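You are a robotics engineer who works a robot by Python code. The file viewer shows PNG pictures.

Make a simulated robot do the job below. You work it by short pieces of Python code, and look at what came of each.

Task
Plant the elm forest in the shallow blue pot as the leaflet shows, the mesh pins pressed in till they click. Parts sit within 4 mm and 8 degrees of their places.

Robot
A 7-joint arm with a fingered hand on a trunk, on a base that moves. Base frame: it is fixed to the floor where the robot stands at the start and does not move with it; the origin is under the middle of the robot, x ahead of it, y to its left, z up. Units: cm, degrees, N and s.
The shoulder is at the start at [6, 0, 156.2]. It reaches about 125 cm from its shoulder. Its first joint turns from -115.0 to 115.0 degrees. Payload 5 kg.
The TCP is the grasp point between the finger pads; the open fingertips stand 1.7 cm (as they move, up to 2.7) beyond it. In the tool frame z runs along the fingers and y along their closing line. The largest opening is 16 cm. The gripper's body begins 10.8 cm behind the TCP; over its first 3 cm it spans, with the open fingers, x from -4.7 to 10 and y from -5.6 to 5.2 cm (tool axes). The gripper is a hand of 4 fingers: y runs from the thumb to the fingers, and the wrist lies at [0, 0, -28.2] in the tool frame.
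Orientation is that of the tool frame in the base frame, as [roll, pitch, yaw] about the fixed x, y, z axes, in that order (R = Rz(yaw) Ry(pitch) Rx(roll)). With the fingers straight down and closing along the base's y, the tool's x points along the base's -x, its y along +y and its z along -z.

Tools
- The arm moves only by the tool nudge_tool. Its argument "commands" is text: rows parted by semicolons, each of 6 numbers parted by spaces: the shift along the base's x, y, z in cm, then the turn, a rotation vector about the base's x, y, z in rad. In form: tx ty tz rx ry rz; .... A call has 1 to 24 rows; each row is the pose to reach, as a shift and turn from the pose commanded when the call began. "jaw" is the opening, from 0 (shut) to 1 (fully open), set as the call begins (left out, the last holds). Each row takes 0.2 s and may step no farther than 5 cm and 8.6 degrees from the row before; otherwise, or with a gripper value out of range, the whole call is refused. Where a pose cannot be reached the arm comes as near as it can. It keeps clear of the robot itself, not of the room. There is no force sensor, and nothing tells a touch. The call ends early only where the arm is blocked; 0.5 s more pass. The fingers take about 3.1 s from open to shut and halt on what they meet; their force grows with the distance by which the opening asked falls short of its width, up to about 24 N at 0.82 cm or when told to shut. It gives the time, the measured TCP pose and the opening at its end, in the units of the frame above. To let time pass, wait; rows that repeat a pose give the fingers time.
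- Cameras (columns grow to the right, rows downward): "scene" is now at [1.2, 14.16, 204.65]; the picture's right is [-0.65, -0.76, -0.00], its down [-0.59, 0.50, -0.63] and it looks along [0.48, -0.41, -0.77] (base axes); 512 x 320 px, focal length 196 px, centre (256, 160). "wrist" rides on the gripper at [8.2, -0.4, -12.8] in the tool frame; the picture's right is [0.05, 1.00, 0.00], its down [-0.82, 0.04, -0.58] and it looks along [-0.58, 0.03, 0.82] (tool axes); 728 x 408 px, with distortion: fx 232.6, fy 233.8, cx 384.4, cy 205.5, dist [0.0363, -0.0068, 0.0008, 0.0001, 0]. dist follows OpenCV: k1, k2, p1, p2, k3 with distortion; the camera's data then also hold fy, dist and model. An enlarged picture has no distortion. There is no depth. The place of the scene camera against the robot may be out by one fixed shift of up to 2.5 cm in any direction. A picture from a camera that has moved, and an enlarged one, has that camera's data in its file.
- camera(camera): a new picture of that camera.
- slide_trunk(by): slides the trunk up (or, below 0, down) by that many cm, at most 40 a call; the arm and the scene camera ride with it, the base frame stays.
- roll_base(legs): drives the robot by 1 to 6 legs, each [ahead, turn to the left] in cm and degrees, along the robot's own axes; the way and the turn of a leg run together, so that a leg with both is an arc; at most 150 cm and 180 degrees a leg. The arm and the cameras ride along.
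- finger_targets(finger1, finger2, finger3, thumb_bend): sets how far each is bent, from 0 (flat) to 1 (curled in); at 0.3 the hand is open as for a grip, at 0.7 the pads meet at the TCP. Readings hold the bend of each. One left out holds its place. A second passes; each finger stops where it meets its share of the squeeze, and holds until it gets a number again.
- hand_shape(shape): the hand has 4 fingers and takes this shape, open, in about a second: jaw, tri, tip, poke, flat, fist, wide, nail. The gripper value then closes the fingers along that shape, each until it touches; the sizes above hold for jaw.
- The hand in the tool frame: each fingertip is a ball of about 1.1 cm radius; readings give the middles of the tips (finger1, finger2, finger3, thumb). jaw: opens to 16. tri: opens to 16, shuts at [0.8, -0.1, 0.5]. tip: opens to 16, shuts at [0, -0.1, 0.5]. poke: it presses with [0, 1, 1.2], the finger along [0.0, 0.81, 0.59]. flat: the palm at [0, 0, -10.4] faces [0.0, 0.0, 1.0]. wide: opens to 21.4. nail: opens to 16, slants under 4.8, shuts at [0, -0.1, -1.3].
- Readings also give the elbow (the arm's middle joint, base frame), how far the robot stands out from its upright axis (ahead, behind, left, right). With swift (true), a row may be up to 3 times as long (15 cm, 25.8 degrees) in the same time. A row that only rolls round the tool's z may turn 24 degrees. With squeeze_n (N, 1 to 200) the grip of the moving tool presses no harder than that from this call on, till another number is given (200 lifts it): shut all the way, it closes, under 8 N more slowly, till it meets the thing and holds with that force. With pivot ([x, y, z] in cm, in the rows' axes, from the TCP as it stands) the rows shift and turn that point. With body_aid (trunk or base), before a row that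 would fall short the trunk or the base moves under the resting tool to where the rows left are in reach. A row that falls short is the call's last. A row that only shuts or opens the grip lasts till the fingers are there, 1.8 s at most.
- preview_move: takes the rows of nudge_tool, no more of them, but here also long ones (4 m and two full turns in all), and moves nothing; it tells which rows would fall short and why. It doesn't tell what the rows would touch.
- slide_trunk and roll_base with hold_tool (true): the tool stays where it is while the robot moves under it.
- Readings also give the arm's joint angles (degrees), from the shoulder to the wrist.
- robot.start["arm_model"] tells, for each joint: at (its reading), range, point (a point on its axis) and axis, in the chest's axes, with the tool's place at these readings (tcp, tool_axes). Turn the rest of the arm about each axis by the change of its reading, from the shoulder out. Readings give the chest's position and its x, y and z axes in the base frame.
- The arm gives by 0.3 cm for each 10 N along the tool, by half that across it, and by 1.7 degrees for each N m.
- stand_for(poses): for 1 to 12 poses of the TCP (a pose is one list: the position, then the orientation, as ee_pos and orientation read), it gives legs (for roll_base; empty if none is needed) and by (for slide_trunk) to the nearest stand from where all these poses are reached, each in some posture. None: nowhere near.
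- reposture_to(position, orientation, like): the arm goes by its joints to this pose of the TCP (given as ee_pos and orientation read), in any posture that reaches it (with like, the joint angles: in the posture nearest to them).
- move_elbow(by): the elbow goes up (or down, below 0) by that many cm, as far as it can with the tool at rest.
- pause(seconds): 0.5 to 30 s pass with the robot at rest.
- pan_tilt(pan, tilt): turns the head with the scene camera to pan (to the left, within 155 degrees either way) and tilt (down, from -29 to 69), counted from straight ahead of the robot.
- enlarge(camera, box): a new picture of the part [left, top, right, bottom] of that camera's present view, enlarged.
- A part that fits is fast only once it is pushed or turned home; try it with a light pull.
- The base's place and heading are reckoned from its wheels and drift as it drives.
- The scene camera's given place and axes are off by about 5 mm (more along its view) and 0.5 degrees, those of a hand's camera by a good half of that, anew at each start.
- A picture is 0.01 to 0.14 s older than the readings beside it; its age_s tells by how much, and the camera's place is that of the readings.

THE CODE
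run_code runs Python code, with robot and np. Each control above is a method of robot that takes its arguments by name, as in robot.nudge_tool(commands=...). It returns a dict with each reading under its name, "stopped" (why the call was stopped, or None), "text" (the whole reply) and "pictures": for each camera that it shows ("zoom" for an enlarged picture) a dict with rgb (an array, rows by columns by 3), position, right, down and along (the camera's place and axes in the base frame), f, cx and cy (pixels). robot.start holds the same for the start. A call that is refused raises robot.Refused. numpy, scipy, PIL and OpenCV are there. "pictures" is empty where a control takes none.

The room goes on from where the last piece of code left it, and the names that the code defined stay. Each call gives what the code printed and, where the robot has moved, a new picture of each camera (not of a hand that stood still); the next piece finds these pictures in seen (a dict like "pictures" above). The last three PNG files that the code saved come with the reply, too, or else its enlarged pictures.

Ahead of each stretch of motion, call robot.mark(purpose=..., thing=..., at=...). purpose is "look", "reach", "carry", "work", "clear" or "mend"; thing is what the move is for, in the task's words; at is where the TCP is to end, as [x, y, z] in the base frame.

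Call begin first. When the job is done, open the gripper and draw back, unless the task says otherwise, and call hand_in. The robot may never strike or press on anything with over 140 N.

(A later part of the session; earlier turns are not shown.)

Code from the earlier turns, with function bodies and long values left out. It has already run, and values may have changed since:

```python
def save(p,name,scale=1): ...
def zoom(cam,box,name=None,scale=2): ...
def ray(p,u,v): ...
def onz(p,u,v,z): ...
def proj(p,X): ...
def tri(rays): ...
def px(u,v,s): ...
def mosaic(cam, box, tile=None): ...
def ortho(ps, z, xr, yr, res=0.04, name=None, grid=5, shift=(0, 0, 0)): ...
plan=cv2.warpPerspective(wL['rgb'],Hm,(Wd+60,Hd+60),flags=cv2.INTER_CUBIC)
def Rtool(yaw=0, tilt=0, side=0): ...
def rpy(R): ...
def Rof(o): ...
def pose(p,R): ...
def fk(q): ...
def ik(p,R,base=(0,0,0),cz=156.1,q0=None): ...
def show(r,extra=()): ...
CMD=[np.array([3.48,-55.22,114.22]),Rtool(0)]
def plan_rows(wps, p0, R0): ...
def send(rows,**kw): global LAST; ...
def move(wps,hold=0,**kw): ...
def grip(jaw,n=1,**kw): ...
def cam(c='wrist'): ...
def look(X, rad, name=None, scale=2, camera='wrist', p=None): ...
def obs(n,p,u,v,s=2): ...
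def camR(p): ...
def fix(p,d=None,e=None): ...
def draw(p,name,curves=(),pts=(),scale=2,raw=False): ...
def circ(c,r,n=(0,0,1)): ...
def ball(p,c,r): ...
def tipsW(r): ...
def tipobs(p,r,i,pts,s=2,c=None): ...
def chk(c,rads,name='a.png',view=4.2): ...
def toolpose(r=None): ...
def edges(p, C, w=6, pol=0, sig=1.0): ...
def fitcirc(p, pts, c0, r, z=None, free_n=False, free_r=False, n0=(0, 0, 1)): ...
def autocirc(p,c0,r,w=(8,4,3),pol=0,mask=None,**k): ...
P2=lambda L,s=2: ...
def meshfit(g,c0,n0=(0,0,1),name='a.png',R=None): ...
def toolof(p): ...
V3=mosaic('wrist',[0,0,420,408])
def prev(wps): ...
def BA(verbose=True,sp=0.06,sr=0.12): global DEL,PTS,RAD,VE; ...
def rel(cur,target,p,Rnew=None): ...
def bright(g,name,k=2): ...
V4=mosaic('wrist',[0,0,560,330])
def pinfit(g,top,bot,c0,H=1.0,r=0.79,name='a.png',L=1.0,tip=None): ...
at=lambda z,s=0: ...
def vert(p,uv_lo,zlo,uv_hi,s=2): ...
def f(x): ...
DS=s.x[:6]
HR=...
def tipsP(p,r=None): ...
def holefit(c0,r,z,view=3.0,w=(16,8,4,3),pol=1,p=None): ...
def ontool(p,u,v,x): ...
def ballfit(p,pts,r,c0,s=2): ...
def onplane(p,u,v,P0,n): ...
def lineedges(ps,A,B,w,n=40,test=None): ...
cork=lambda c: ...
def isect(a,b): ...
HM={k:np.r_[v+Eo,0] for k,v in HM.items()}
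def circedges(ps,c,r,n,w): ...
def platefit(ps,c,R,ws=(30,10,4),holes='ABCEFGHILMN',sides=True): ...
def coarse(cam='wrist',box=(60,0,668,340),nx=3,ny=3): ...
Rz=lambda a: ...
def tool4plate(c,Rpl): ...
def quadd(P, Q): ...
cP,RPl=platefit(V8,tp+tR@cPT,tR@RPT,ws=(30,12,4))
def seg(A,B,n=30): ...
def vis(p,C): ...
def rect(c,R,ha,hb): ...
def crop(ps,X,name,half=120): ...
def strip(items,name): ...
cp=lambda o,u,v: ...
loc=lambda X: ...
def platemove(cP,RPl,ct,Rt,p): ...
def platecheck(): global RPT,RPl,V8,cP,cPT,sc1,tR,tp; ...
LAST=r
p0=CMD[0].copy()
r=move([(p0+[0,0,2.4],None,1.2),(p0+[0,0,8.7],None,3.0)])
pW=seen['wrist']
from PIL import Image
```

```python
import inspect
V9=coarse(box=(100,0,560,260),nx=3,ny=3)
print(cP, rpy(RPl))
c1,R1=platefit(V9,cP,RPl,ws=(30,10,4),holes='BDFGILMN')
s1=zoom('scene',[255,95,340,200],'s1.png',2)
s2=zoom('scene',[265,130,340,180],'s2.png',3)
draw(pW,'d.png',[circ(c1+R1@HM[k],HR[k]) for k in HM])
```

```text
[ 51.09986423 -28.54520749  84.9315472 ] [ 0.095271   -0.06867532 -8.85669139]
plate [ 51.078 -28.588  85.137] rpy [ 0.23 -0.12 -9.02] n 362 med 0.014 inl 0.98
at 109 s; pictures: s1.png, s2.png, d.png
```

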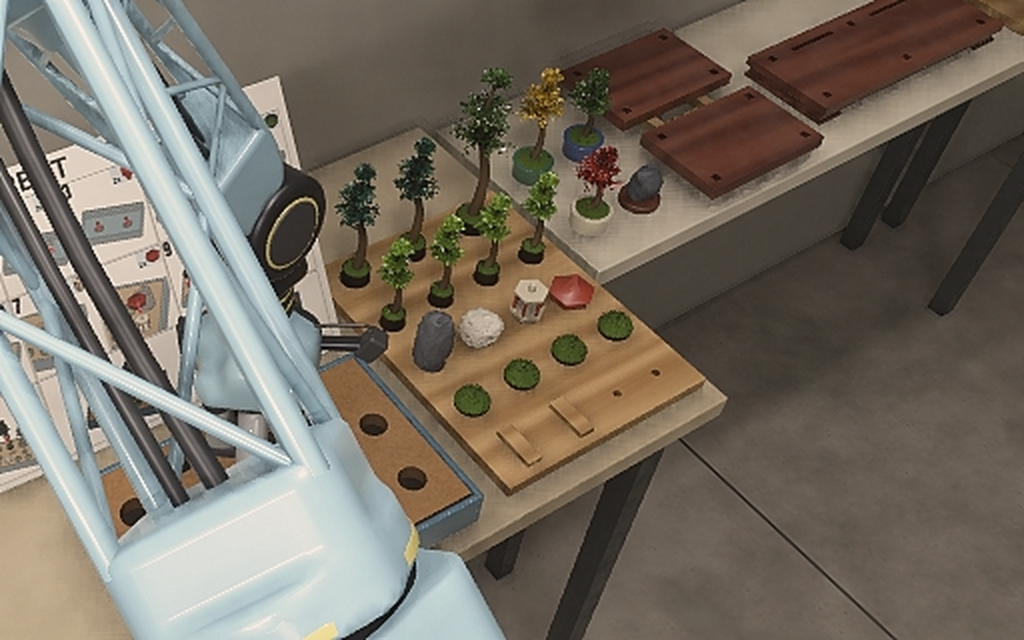

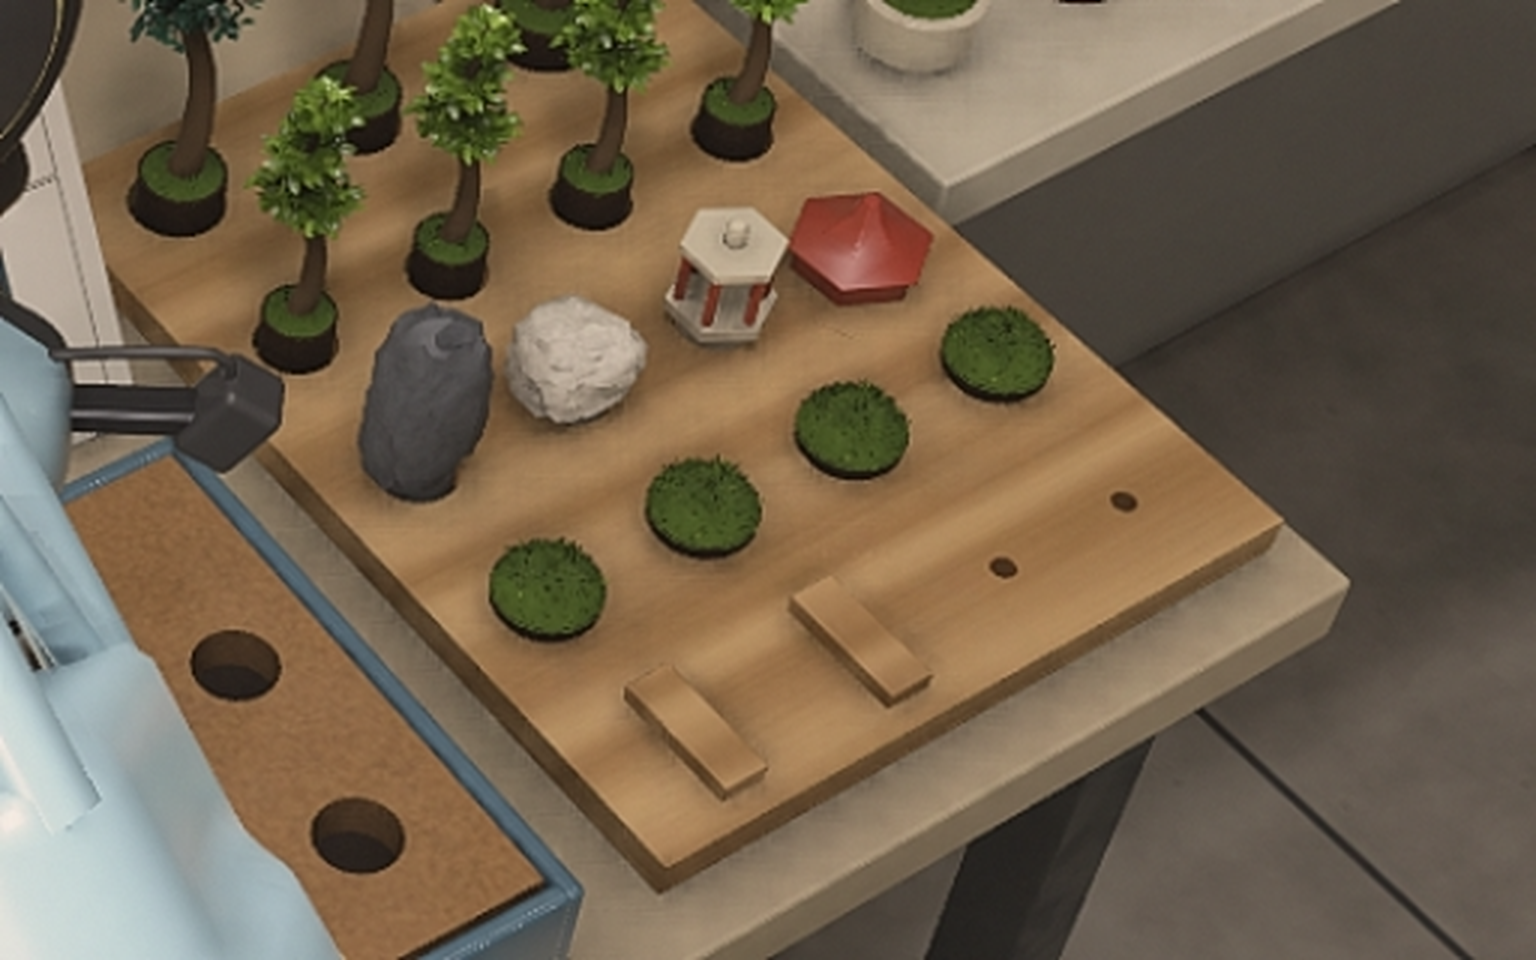

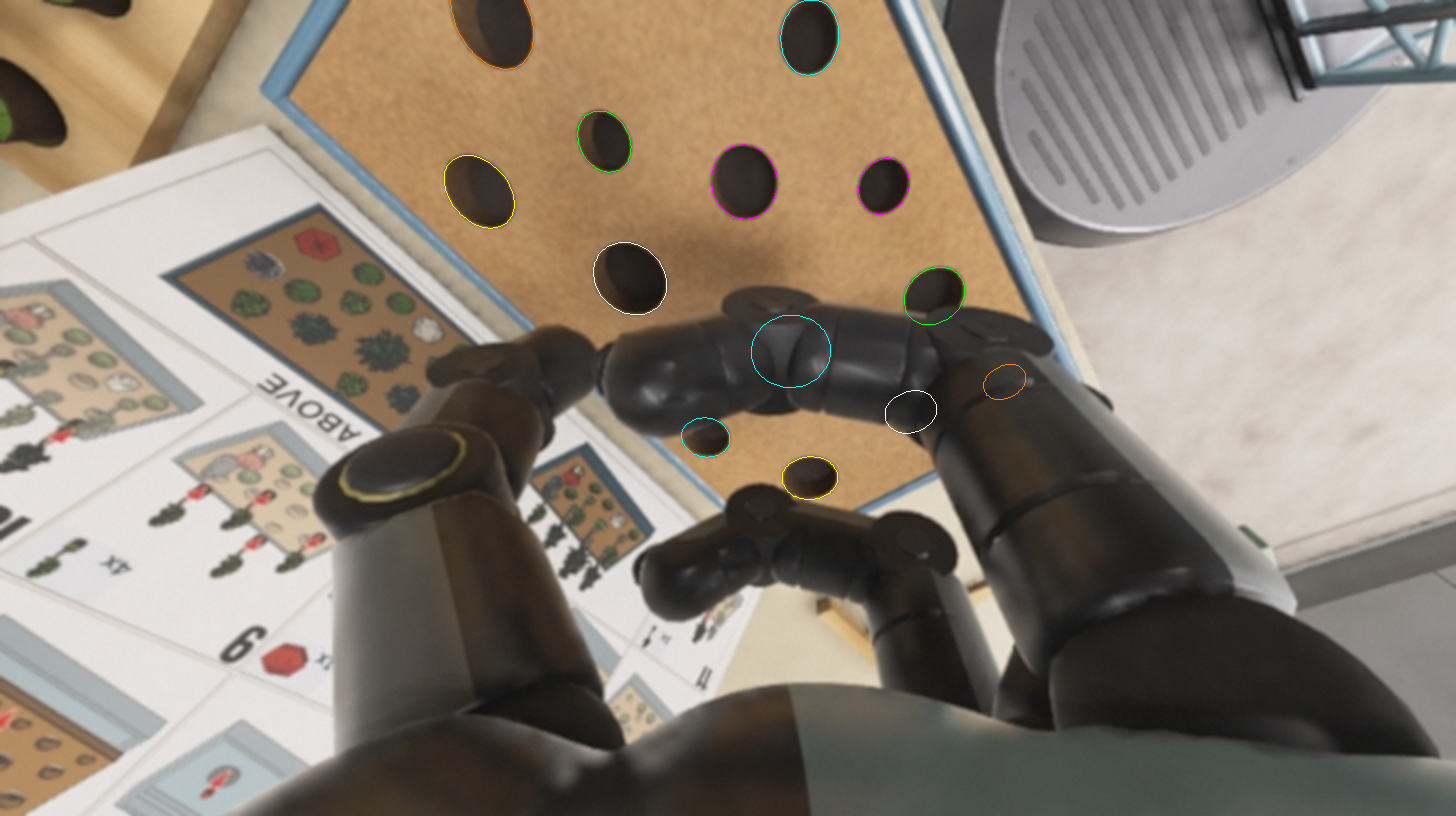

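```python
SM2=mosaic('scene',[275,100,340,178])
print(DS, len(SM2))
f=lambda u,v,z: onz(fix(s2,DS),(u+0.5)/3-0.5,(v+0.5)/3-0.5,z).round(2)
print('pin holes',f(1003,567,81.65),f(1123,501,81.65),'corners',f(668,868,81.65),f(1284,522,81.65))
print('G,N',f(235,665,84.95),f(357,835,84.95),(c1+R1@HM['G']).round(2),(c1+R1@HM['N']).round(2))
print({k:np.round(v,2) for k,v in PTS.items()})
for u,v in [(547,590),(703,508),(851,430),(997,355)]: print('moss',f(u,v,82.5))
for u,v in [(298,313),(450,240),(595,170),(738,103),(181,170)]: print('plug top',f(u,v,83.6))
```

```text
[-1.00207514 -1.22463334 -0.05275515 -0.3040097  -0.06232636 -0.19540796] 2
pin holes [ 39.02 -66.3   81.65] [ 38.24 -71.73  81.65] corners [ 37.97 -48.5   81.65] [ 34.12 -75.17  81.65]
G,N [ 50.98 -41.7   84.95] [ 43.78 -40.    84.95] [ 50.64 -41.46  85.09] [ 43.42 -39.68  85.08]
{'mesh1': array([ 40.59, -52.85,  82.71]), 'mesh2': array([ 39.59, -59.54,  82.71]), 'pin2': array([ 37.85, -71.41,  82.64]), 'pin1': array([ 38.65, -65.96,  82.64]), 'holeR': array([ 49.71, -36.46,  81.25]), 'holeL': array([ 52.21, -20.65,  81.25]), 'trayNL': array([ 37.73, -48.2 ,  81.63]), 'trayNR': array([ 33.89, -74.89,  81.63]), 'tabNL': array([ 37.69, -48.24,  80.27]), 'holeLfar': array([ 53.59, -20.86,  81.25]), 'holeLright': array([ 52.  , -22.02,  81.25]), 'holeLnear': array([ 50.84, -20.44,  81.25]), 'holeRnear': array([ 48.33, -36.23,  81.25]), 'meshR': array([ 49.71, -36.29,  81.6 ]), 'meshL': array([ 52.04, -20.71,  81.6 ]), 'plL': array([59.56, -1.53, 84.02]), 'plK': array([53.99, -0.32, 84.01]), 'plH': array([49.32,  4.4 , 84.02]), 'plC': array([49.67, 11.73, 84.02]), 'plE': array([56.72,  6.66, 84.02]), 'plI': array([63.89,  2.59, 84.02]), 'plF': array([68.97,  5.61, 84.02]), 'plD': array([64.9 ,  9.52, 84.02]), 'plB':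 array([71.7 , 11.09, 84.02]), 'plA': array([56.26, 14.02, 84.02])}
moss [ 47.84 -53.24  82.5 ]
moss [ 46.9  -59.88  82.5 ]
moss [ 45.98 -66.41  82.5 ]
moss [ 44.98 -73.    82.5 ]
plug top [ 61.51 -54.92  83.6 ]
plug top [ 60.57 -61.52  83.6 ]
plug top [ 59.66 -68.05  83.6 ]
plug top [ 58.66 -74.62  83.6 ]
plug top [ 69.29 -56.62  83.6 ]
at 109 s; pictures: 581_zoom.png, 582_zoom.png
```

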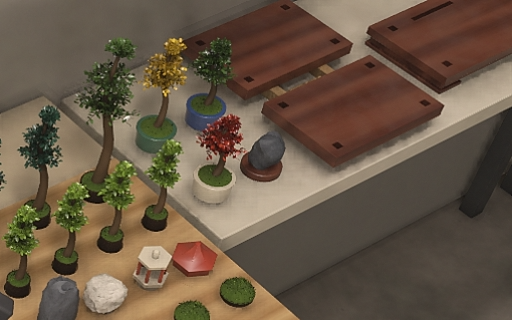

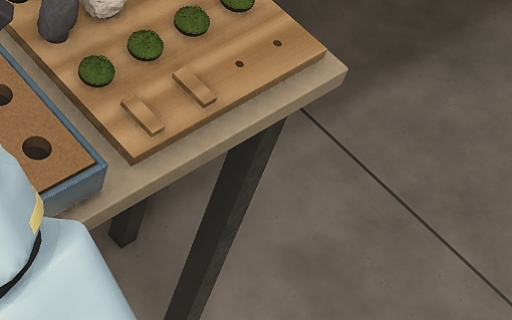

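```python
cP=np.array([51.08,-28.57,85.0]);RPl=Rz(-8.95)
MOSS=[np.array(v) for v in ([47.5,-52.95],[46.55,-59.55],[45.6,-66.1],[44.6,-72.7])]
Rm4=Rtool(33,0,5)
wps=[([47.5,-48,96.5],Rtool(37,0,3),4.6,2),([45,-68,94],Rm4,4.6,1.5),([44.6,-72.7,90.5],Rm4,2.5)]
t=prev(wps)
```

```text
12 every row is in reach
fingertips at the last pose, as now bent (base frame): [[43.7, -76.8, 95.5], [40.6, -66.6, 90.5], [48.7, -73.5, 95.6], [48.4, -78.6, 89.6]]
at 109 s; pictures: scene, wrist
```

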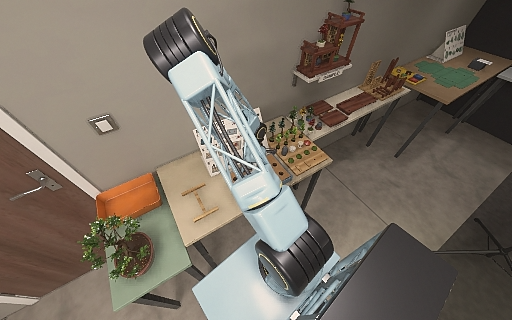

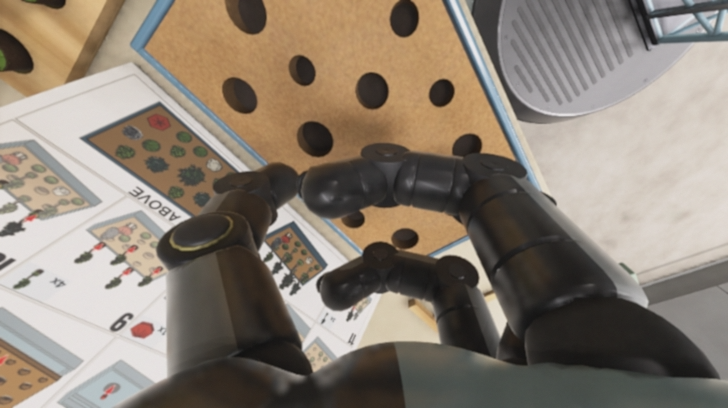

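```python
robot.mark(purpose="reach", thing="moss", at=[44.6,-72.7,82.0])
r=robot.hand_shape(shape='nail');show(r)
r=move(wps,jaw=0.3)
V10=coarse(box=(0,0,728,408),nx=4,ny=4)
```

```text
t 109.7 pos [50.32, -26.98, 93.91] ori [-179.3, -2.6, -138.5] gap 15.95 stopped None
 tips [[3.03, 11.48, -0.66], [-0.03, 9.09, 0.63], [-3.02, 11.46, -0.77], [-0.02, -9.21, 0.41]] bend [0.1, 0.3, 0.1, 0.32] q [-0.9, 47.7, -36.4, 124.4, -120.1, -27.1, -34.0] chest [0.1, -0.08, 130.36]
t 112.6 pos [44.59, -72.32, 90.36] ori [174.8, 0.0, -146.8] gap 4.82 stopped None
 tips [[3.02, 12.45, -1.43], [0.02, 3.48, -1.23], [-3.02, 12.54, -1.49], [-0.04, -3.6, -1.37]] bend [0.02, 0.62, 0.01, 0.46] q [40.5, 74.7, -43.7, 65.6, -131.6, -62.6, -29.9] chest [0.1, -0.09, 130.34]
 cmd [ 44.6 -72.7  90.5] err [-0.01  0.38 -0.14] [0.17 0.11 0.2 ]
at 113 s; pictures: scene, wrist, 600_zoom.png, 601_zoom.png, 602_zoom.png
```

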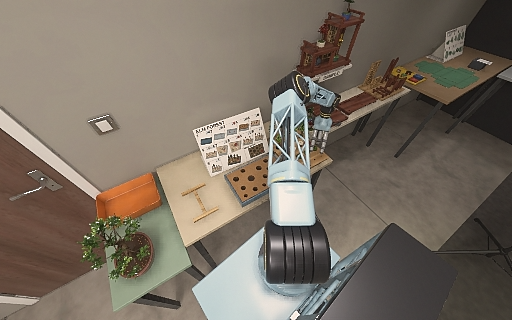

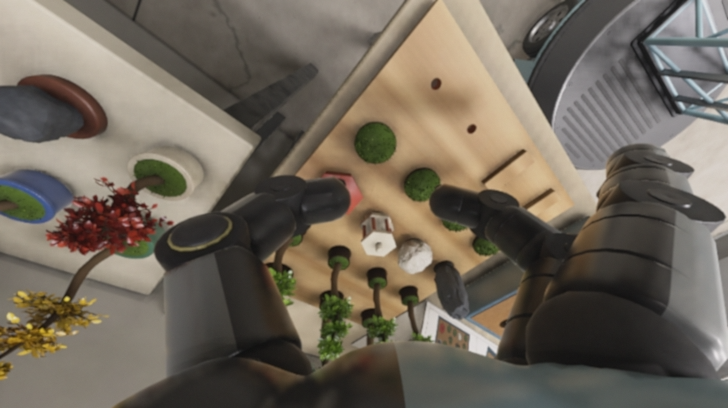

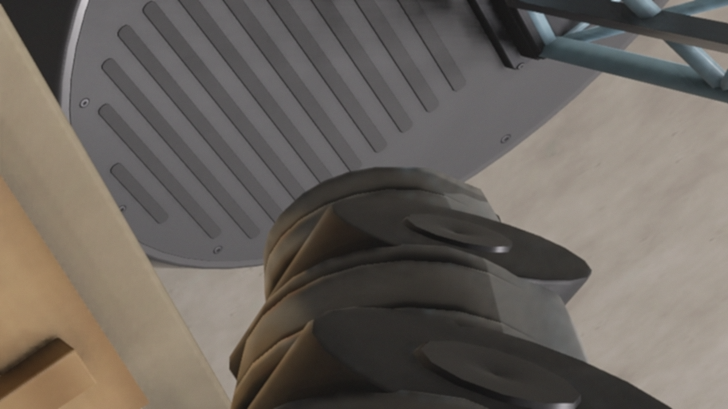

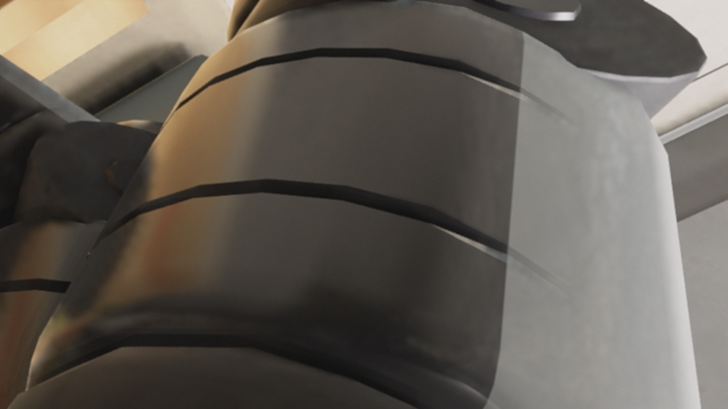

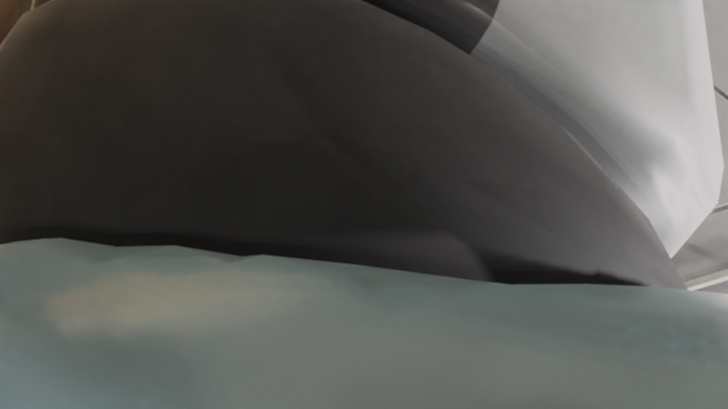

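```python
m1=zoom('wrist',[335,112,456,212],'m1.png',2)
m2=zoom('wrist',[330,200,480,330],'m2.png',2)
m3=zoom('wrist',[400,66,521,134],'m3.png',1)
print(toolof(m1)[0], toolof(m2)[0], toolof(V10[0])[0], toolof(seen['wrist'])[0])
```

```text
[ 44.54679389 -72.35917942  90.27067864] [ 44.54679389 -72.35917942  90.27067864] [ 44.54679389 -72.35917942  90.27067864] [ 44.54679389 -72.35917942  90.27067864]
at 113 s; pictures: m1.png, m2.png, m3.png
```

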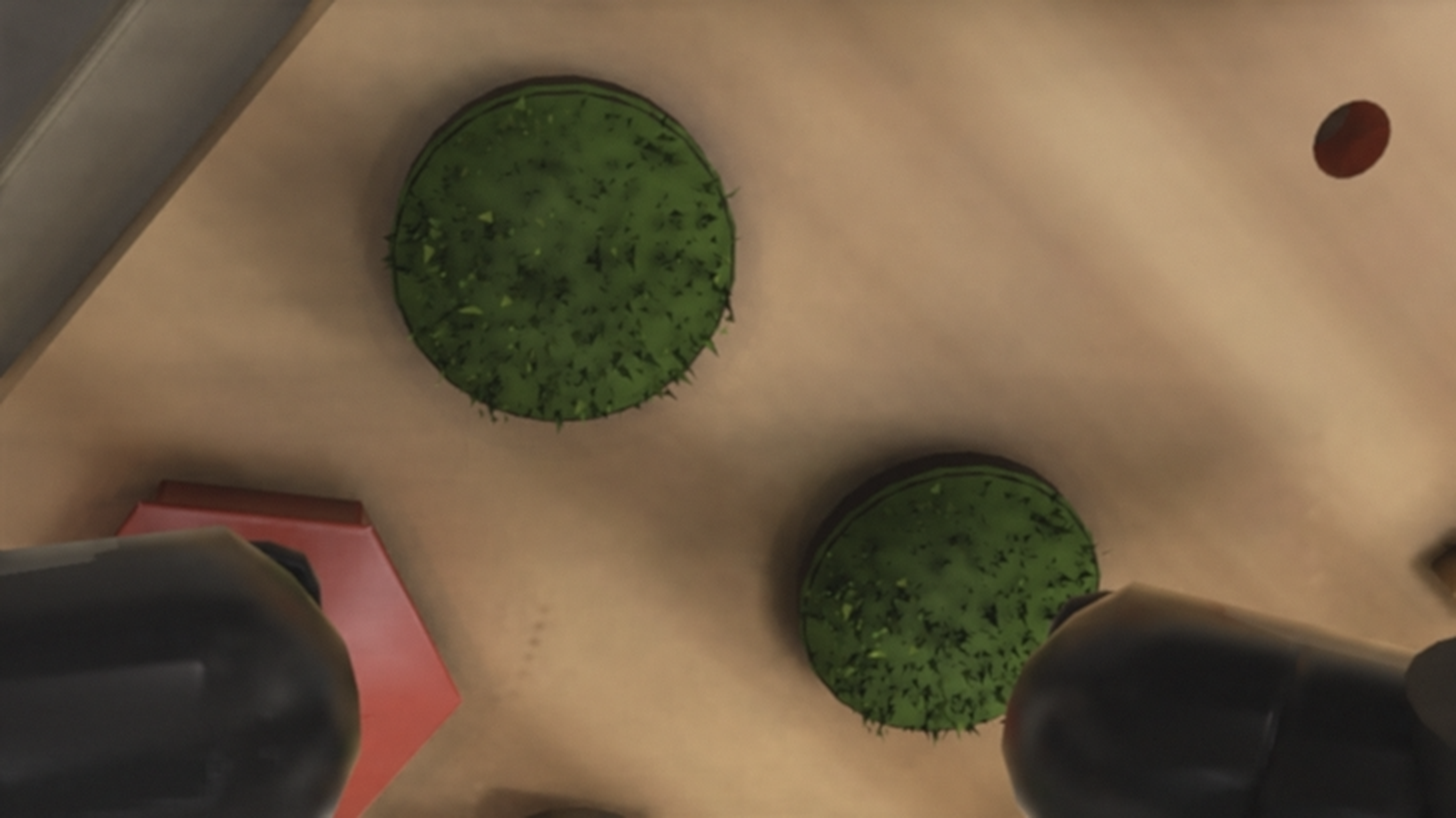

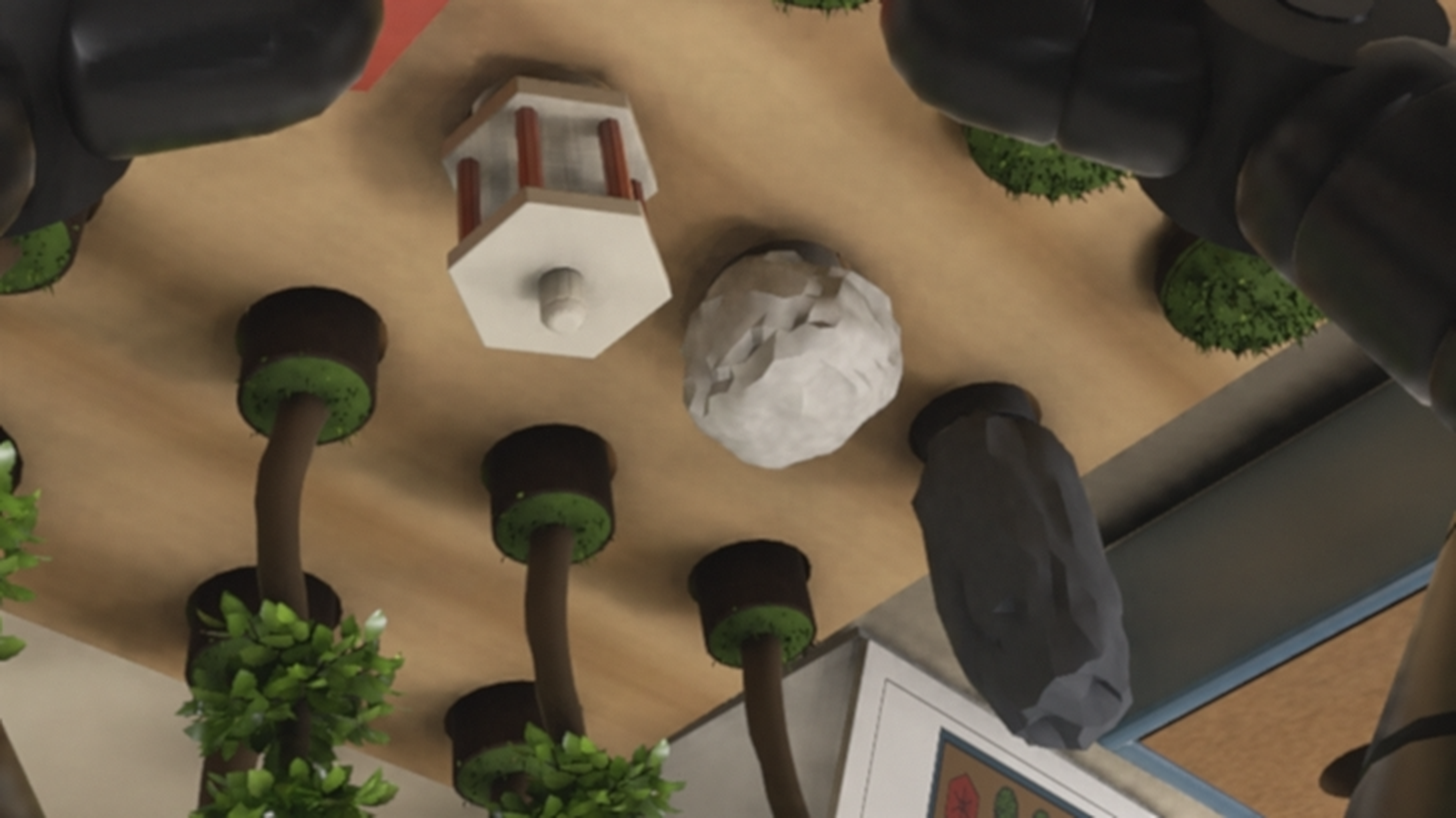

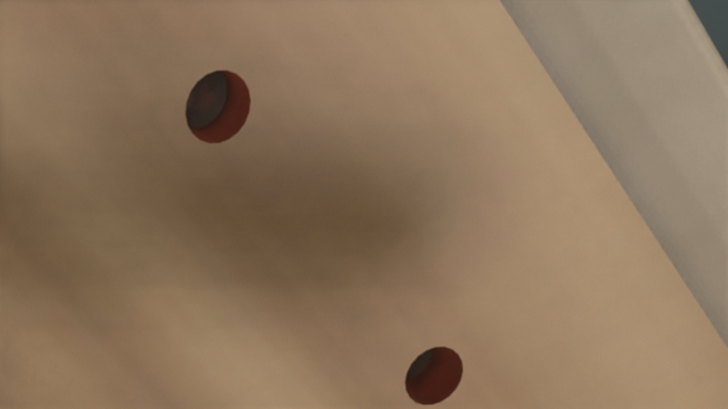

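```python
print('pin holes',onz(fix(m3),218,106.5,81.65).round(2),onz(fix(m3),434,375.5,81.65).round(2))
E4=P2([(391,258),(400,315),(440,378),(500,412),(560,421),(630,407),(690,365),(727,300),(735,250),(720,180),(680,125),(620,92),(565,83),(500,95),(440,135),(402,195)])
for z in (82.2,82.4,82.6,82.9):
    c,n,rr,e=fitcirc(m1,E4,[44.6,-72.7,z],1.95,z=z,free_r=True);print(z,c.round(2),round(rr,3),round(e,3))
E3=P2([(801,615),(815,670),(865,715),(930,731),(990,720),(1099,570),(1080,520),(1030,480),(965,467),(900,482),(840,525)])
B3=P2([(1030,467),(960,453),(900,462),(850,493),(815,535)])
for z in (82.2,82.4,82.6,82.9):
    c,n,rr,e=fitcirc(m1,E3,[45.6,-66.1,z],1.95,z=z,free_r=True);print(z,c.round(2),round(rr,3),round(e,3))
    for zb in np.arange(z-1,z,0.1):
        X=np.array([onz(fix(m1),u,v,zb) for u,v in B3]);d=np.linalg.norm(X[:,:2]-c[:2],axis=1)-rr
        if abs(d.mean())<0.04: print('   bottom',round(zb,2),d.round(2))
sm=zoom('scene',[296,146,326,168],'sm.png',3)
```

```text
pin holes [ 37.93 -71.36  81.65] [ 38.72 -65.93  81.65]
82.2 [ 44.84 -72.79  82.2 ] 1.952 0.009
82.4 [ 44.79 -72.84  82.4 ] 1.933 0.009
82.6 [ 44.73 -72.89  82.6 ] 1.914 0.009
82.9 [ 44.65 -72.97  82.9 ] 1.886 0.009
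82.2 [ 45.81 -66.08  82.2 ] 1.938 0.012
   bottom 81.7 [-0.01 -0.04 -0.01 -0.03 -0.04]
   bottom 81.8 [0.01 0.01 0.05 0.03 0.01]
82.4 [ 45.75 -66.2   82.4 ] 1.92 0.013
   bottom 81.9 [-0.02 -0.05 -0.01 -0.03 -0.04]
   bottom 82.0 [0.01 0.   0.05 0.02 0.  ]
82.6 [ 45.68 -66.31  82.6 ] 1.901 0.013
   bottom 82.1 [-0.02 -0.05 -0.01 -0.03 -0.04]
   bottom 82.2 [0.01 0.   0.05 0.02 0.  ]
82.9 [ 45.59 -66.49  82.9 ] 1.873 0.013
   bottom 82.4 [-0.02 -0.05 -0.01 -0.03 -0.04]
   bottom 82.5 [ 0.01 -0.    0.04  0.02  0.  ]
at 113 s; pictures: sm.png
```

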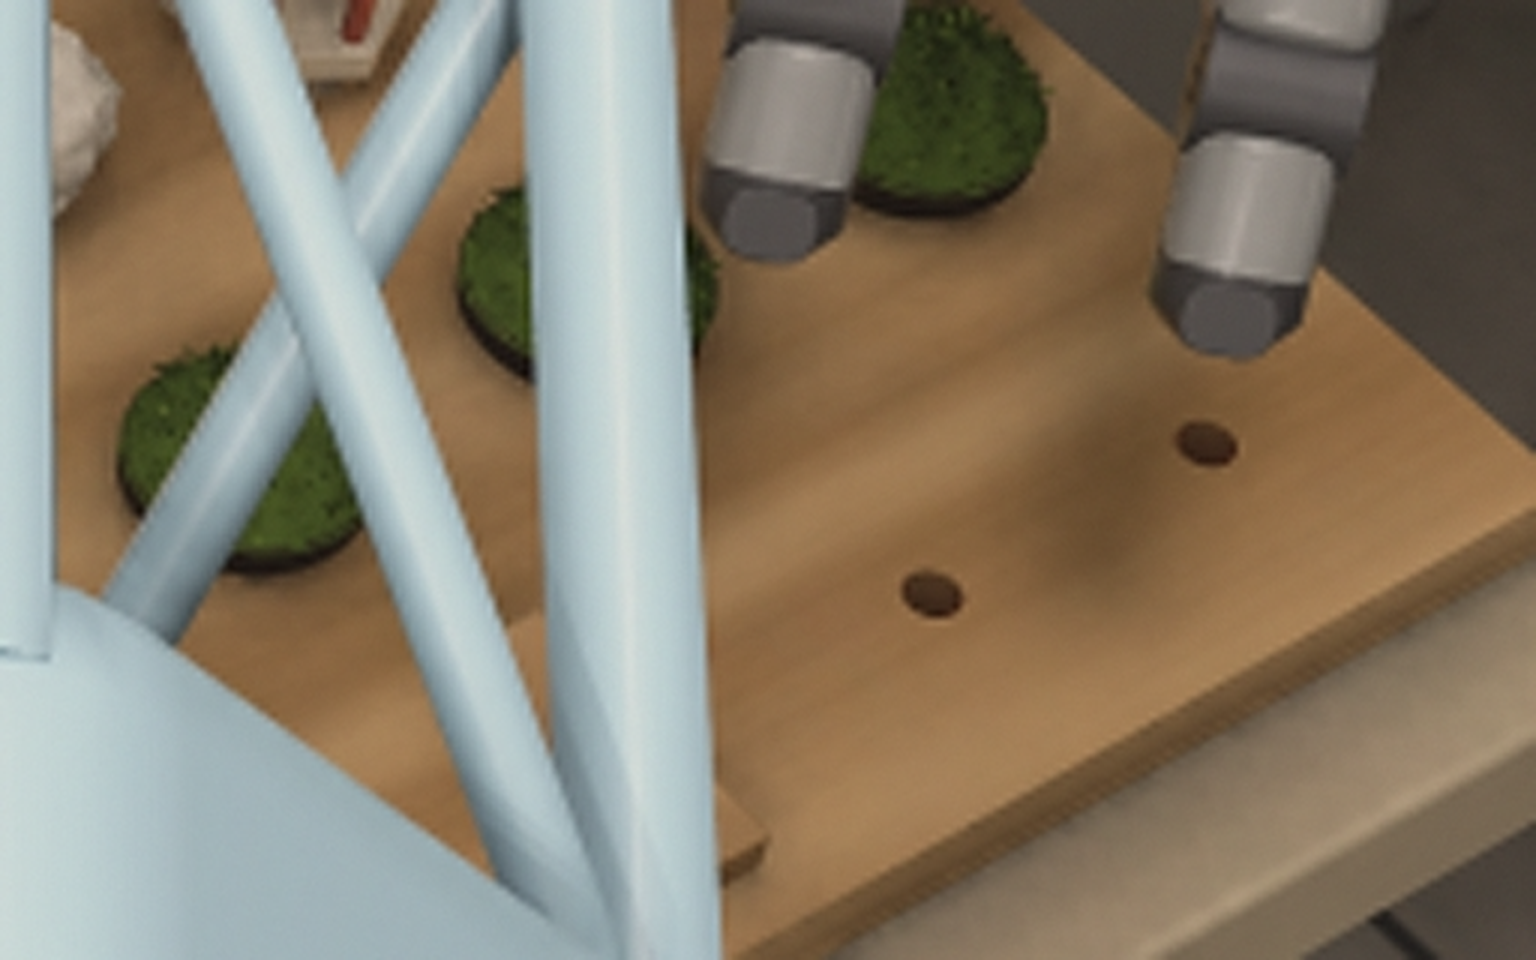

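```python
def P3(l): return [((u+0.5)/3-0.5,(v+0.5)/3-0.5) for u,v in l]
q=fix(sm,DS)
hs=np.array([onz(q,*uv,81.65) for uv in P3([(1206,444),(932,594)])]);hw=np.array([[37.93,-71.36,81.65],[38.72,-65.93,81.65]])
off=(hw-hs).mean(0);print(hw-hs)
Bs=P3([(860,200),(890,212),(930,217),(975,210),(1010,190),(1035,160)])
for zb in (81.65,81.9,82.1,82.3):
    X=np.array([onz(q,u,v,zb)+off for u,v in Bs]);z=zb+0.48
    c,n,rr,e=fitcirc(m1,E4,[44.6,-72.7,z],1.95,z=z,free_r=True)
    print(zb,(np.linalg.norm(X[:,:2]-c[:2],axis=1)-rr).round(2))
# older views with the moss row
cands=[]
for nm,val in list(globals().items()):
    L=val if isinstance(val,list) else [val]
    for i,p in enumerate(L):
        if isinstance(p,dict) and 'rgb' in p and 'position' in p and p['position'][2]<130:
            for j,m in enumerate(MOSS):
                X=np.r_[m,82.2];d=X-np.array(p['position'])
                if d@np.array(p['along'])>0:
                    u,v=proj(p,X)
                    if 20<u<700 and 20<v<390: cands.append((round(p['f']/np.linalg.norm(d),1),round(np.degrees(np.arcsin(-d[2]/np.linalg.norm(d)))),nm,i,j))
print(sorted([c for c in cands if c[1]<55],reverse=True)[:20])
```

```text
[[-0.21789462  0.32688099  0.        ]
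 [-0.21782671  0.31261859  0.        ]]
81.65 [-0.39 -0.34 -0.31 -0.24 -0.14  0.06]
81.9 [-0.08 -0.06 -0.08 -0.11 -0.13 -0.04]
82.1 [ 0.17  0.18  0.12  0.03 -0.08 -0.1 ]
82.3 [ 0.42  0.41  0.33  0.18 -0.01 -0.13]
[(np.float64(75.9), 52, 'V4', 8, 1), (np.float64(72.1), 54, 'V3', 16, 2), (np.float64(70.1), 51, 'V3', 8, 3), (np.float64(67.1), 48, 'V3', 17, 1), (np.float64(58.0), 40, 'V3', 25, 0), (np.float64(39.3), 44, 'g1', 0, 0), (np.float64(39.2), 43, 'g8', 0, 1), (np.float64(38.8), 43, 'g2', 0, 0), (np.float64(31.7), 54, 'g3', 0, 0), (np.float64(31.4), 46, 'V10', 10, 1), (np.float64(27.8), 54, 'v3b', 0, 2), (np.float64(26.9), 38, 'V10', 10, 0), (np.float64(26.8), 51, 'v3b', 0, 3), (np.float64(25.5), 46, 'm2', 0, 1), (np.float64(24.6), 52, 'g14', 0, 1), (np.float64(21.9), 38, 'm2', 0, 0), (np.float64(20.7), 41, 'WM0', 1, 1), (np.float64(20.6), 41, 'WM0', 0, 2), (np.float64(20.5), 41, 'wC', 0, 2), (np.float64(20.5), 41, 'wC', 0, 1)]
at 113 s; pictures: none, as the robot has not moved
```

```python
MOSS=[np.array(v) for v in ([47.7,-53.1],[46.7,-59.65],[45.72,-66.25],[44.76,-72.86])]
for p,j,nm in ((V4[8],1,'a.png'),(V3[25],0,'b.png'),(V3[8],3,'c.png')):
    draw(p,nm,[circ(np.r_[MOSS[j],82.0],1.92),circ(np.r_[MOSS[j],82.5],1.92)])
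```

```text
at 113 s; pictures: a.png, b.png, c.png
```

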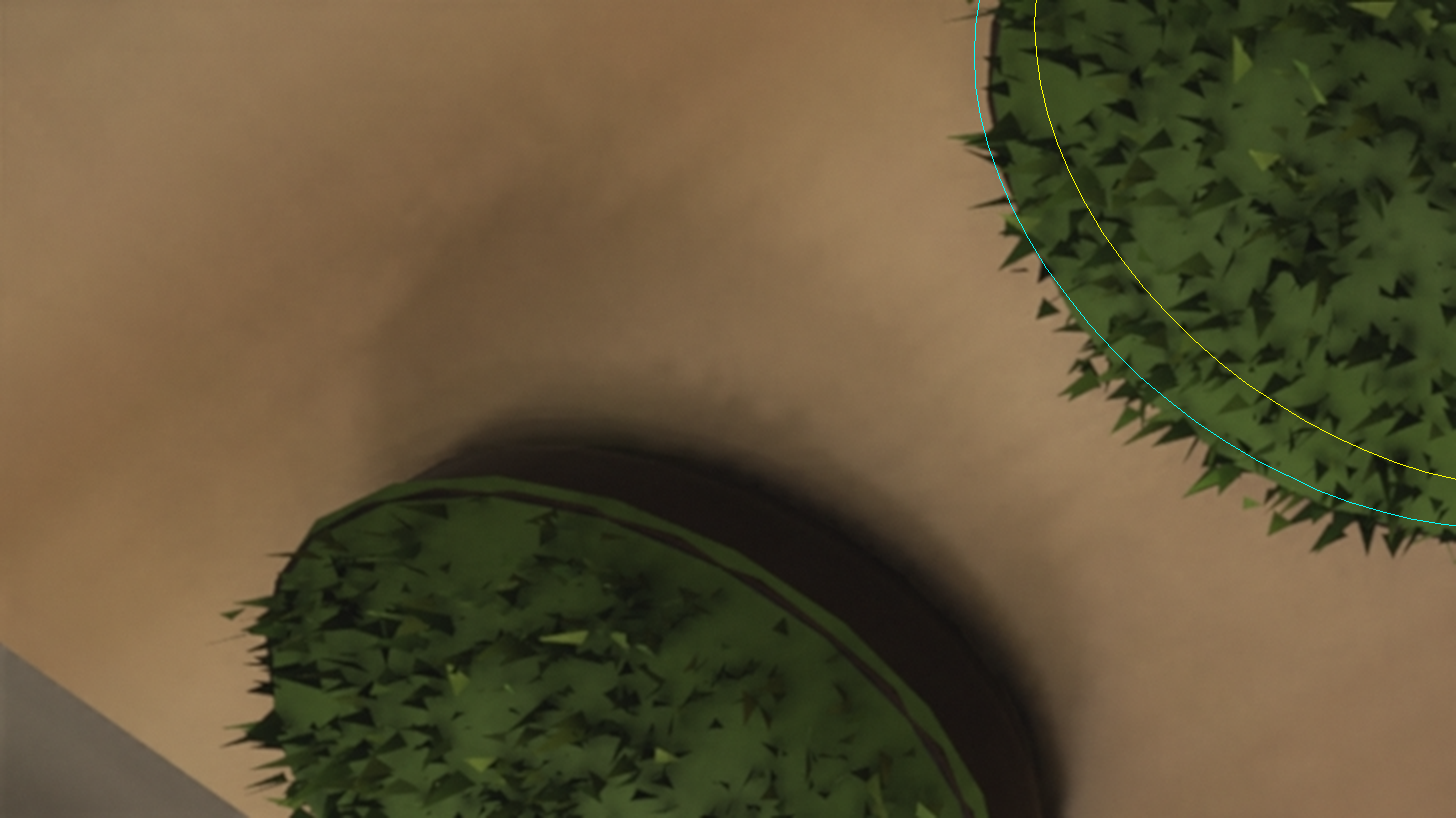

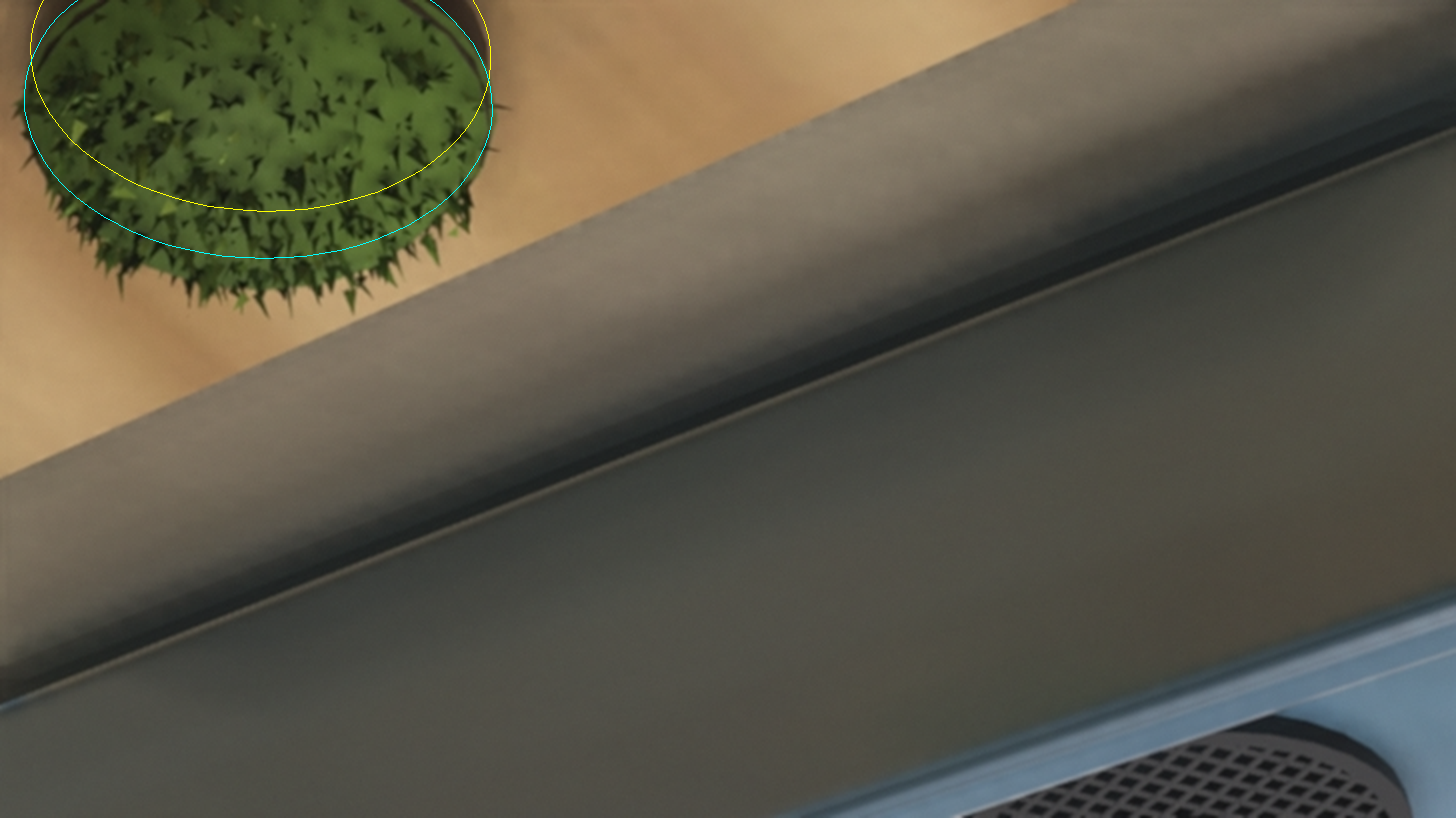

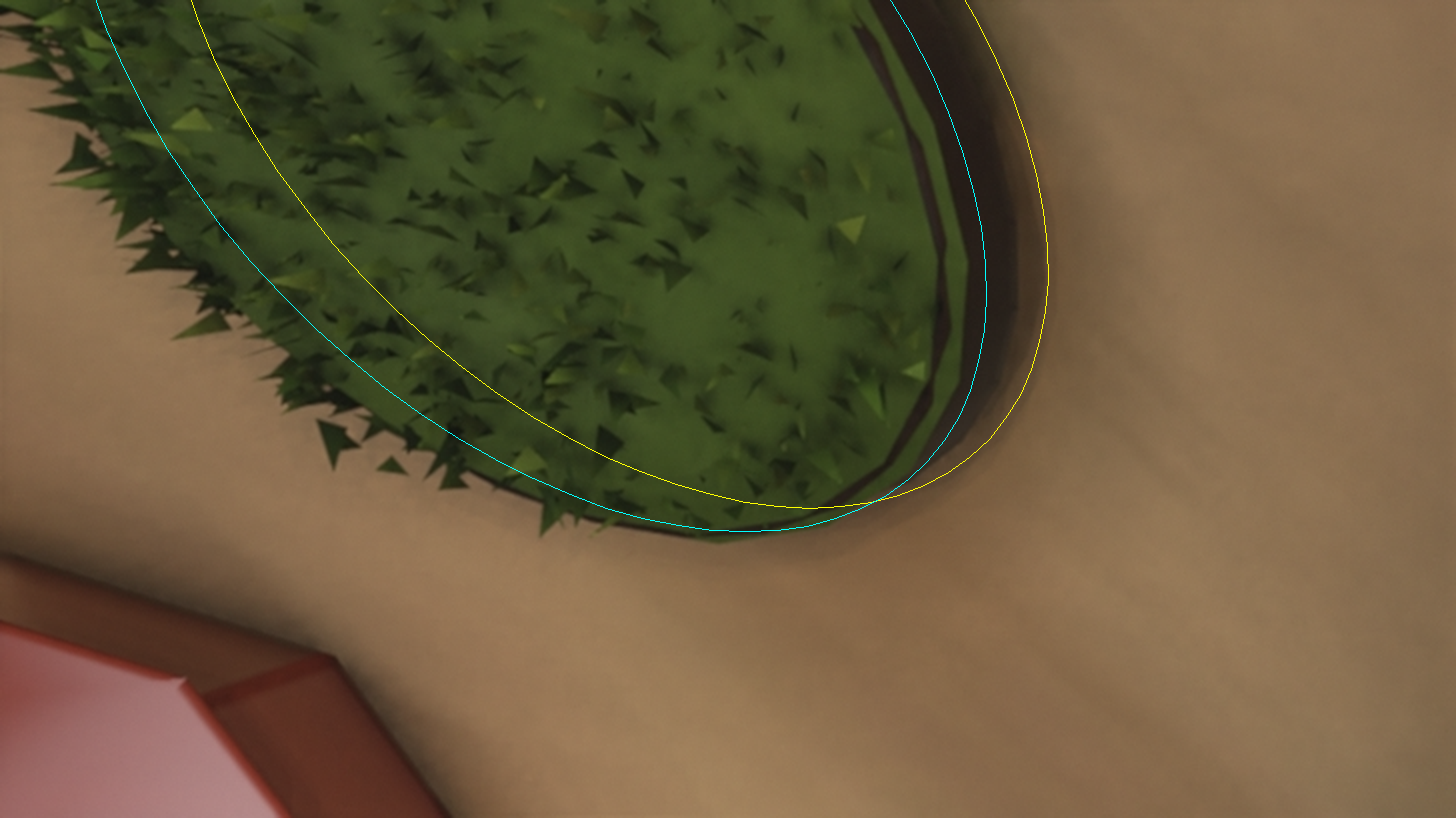

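```python
Rm4=Rtool(33,0,3.5)
tgt=np.array([44.71,-72.91,84.0])+Rm4@[0,0.1,0]
pn,Rn=rel(toolof(m1)[0],tgt,m1,Rm4);print(pn)
r=move([(pn,Rn,2.2)])
h1=look([44.71,-72.91,82.7],3.2,'h1.png')
print(toolof(h1)[0])
draw(h1,'h1.png',[circ([44.71,-72.91,82.2],1.9),circ([44.71,-72.91,82.7],1.9)])
```

```text
[ 44.70884379 -73.16710995  84.23542622]
t 113.6 pos [44.79, -73.01, 84.17] ori [176.7, -0.1, -146.8] gap 4.82 stopped None
 tips [[2.93, 12.44, -1.43], [0.02, 3.48, -1.23], [-3.02, 12.54, -1.49], [-0.04, -3.6, -1.37]] bend [0.02, 0.62, 0.01, 0.46] q [41.5, 79.3, -42.2, 63.7, -128.7, -58.2, -30.6] chest [0.09, -0.09, 130.34]
 cmd [ 44.71 -73.17  84.24] err [ 0.08  0.16 -0.07] [-0.22 -0.03  0.2 ]
[ 44.59453403 -72.86981588  84.22289226]
at 114 s; pictures: scene, wrist, h1.png
```

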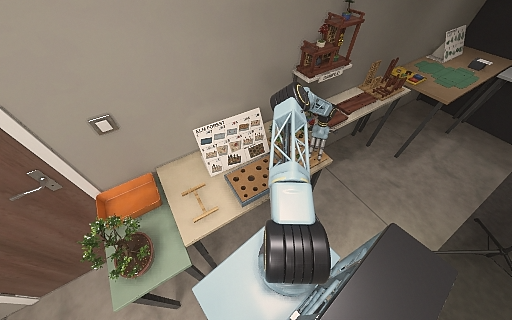

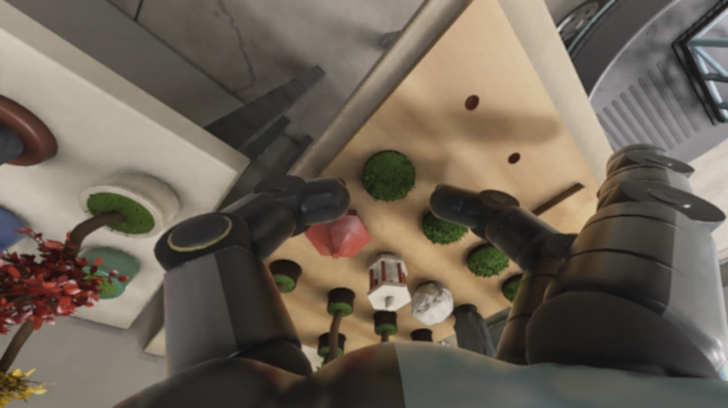

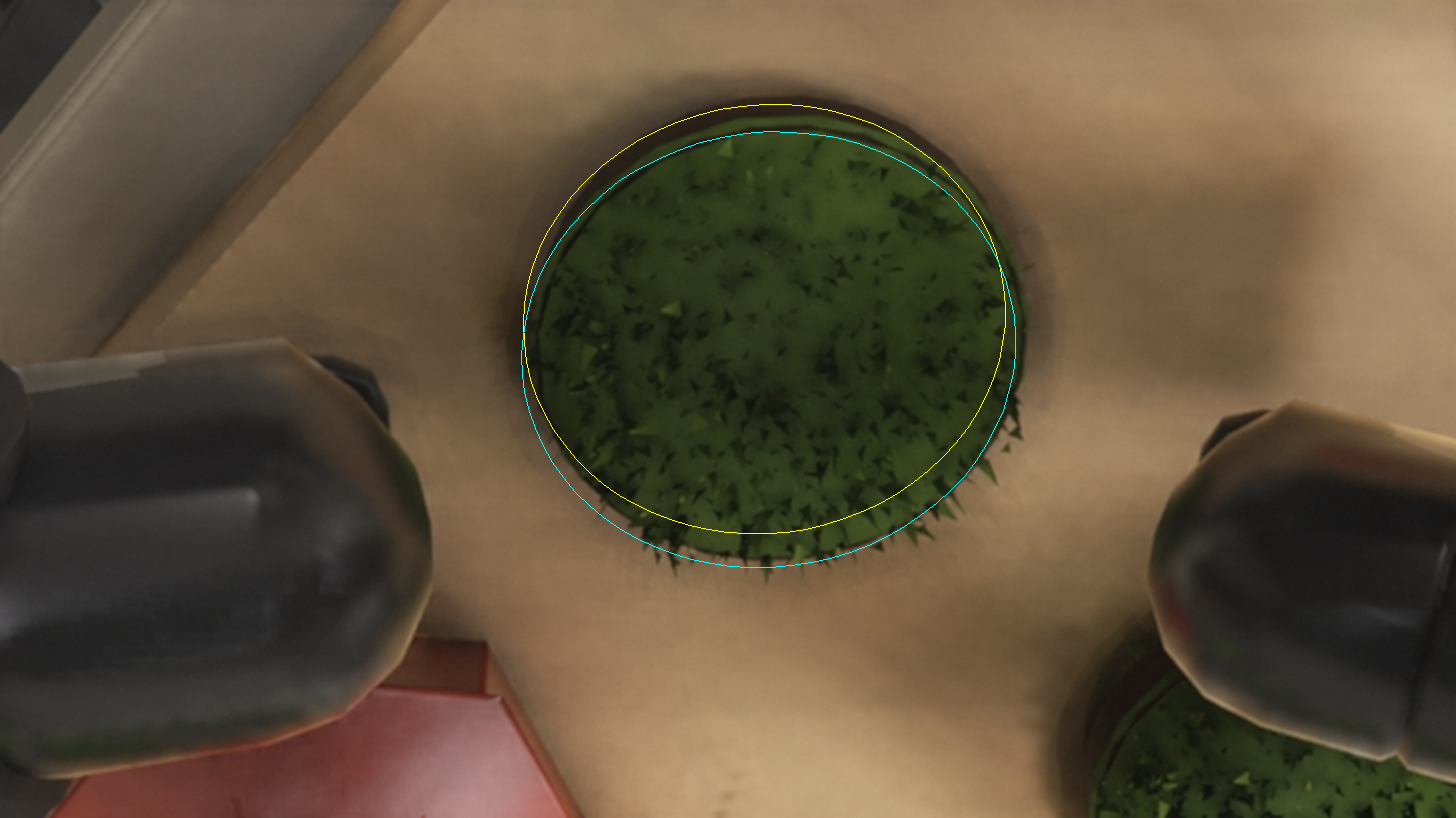

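```python
E=P2([(533,330),(545,405),(590,487),(680,545),(770,561),(860,550),(950,497),(1005,420),(1024,330),(1000,235),(950,170),(880,128),(800,116),(720,122),(630,170),(565,240)])
for z in (82.5,82.7,82.9):
    c,n,rr,e=fitcirc(h1,E,[44.7,-72.9,z],1.9,z=z,free_r=True);print(z,c.round(2),round(rr,3),round(e,3))
h2=zoom('wrist',[440,80,580,180],'h2.png',1)
for c0 in ([37.93,-71.36,81.65],[38.72,-65.93,81.65]):
    print(autocirc(h2,c0,0.5,z=81.65,w=(12,6,3),pol=1,free_r=True))
    print(autocirc(m3,c0,0.5,z=81.65,w=(12,6,3),pol=1,free_r=True))
```

```text
82.5 [ 44.66 -72.8   82.5 ] 1.944 0.011
82.7 [ 44.58 -72.88  82.7 ] 1.917 0.011
82.9 [ 44.5  -72.95  82.9 ] 1.89 0.011
(array([ 37.80009764, -71.32283754,  81.65      ]), array([0., 0., 1.]), np.float64(0.45266921817959743), np.float64(0.0018566452118530807))
(array([ 37.94123584, -71.36153317,  81.65      ]), array([0., 0., 1.]), np.float64(0.45142563832781496), np.float64(0.00011946959701347737))
(array([ 38.59019088, -65.85693685,  81.65      ]), array([0., 0., 1.]), np.float64(0.4513200638232689), np.float64(0.000606167315425149))
(array([ 38.72369801, -65.93718652,  81.65      ]), array([0., 0., 1.]), np.float64(0.44921098156869443), np.float64(0.0014106683214782367))
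at 114 s; pictures: h2.png
```

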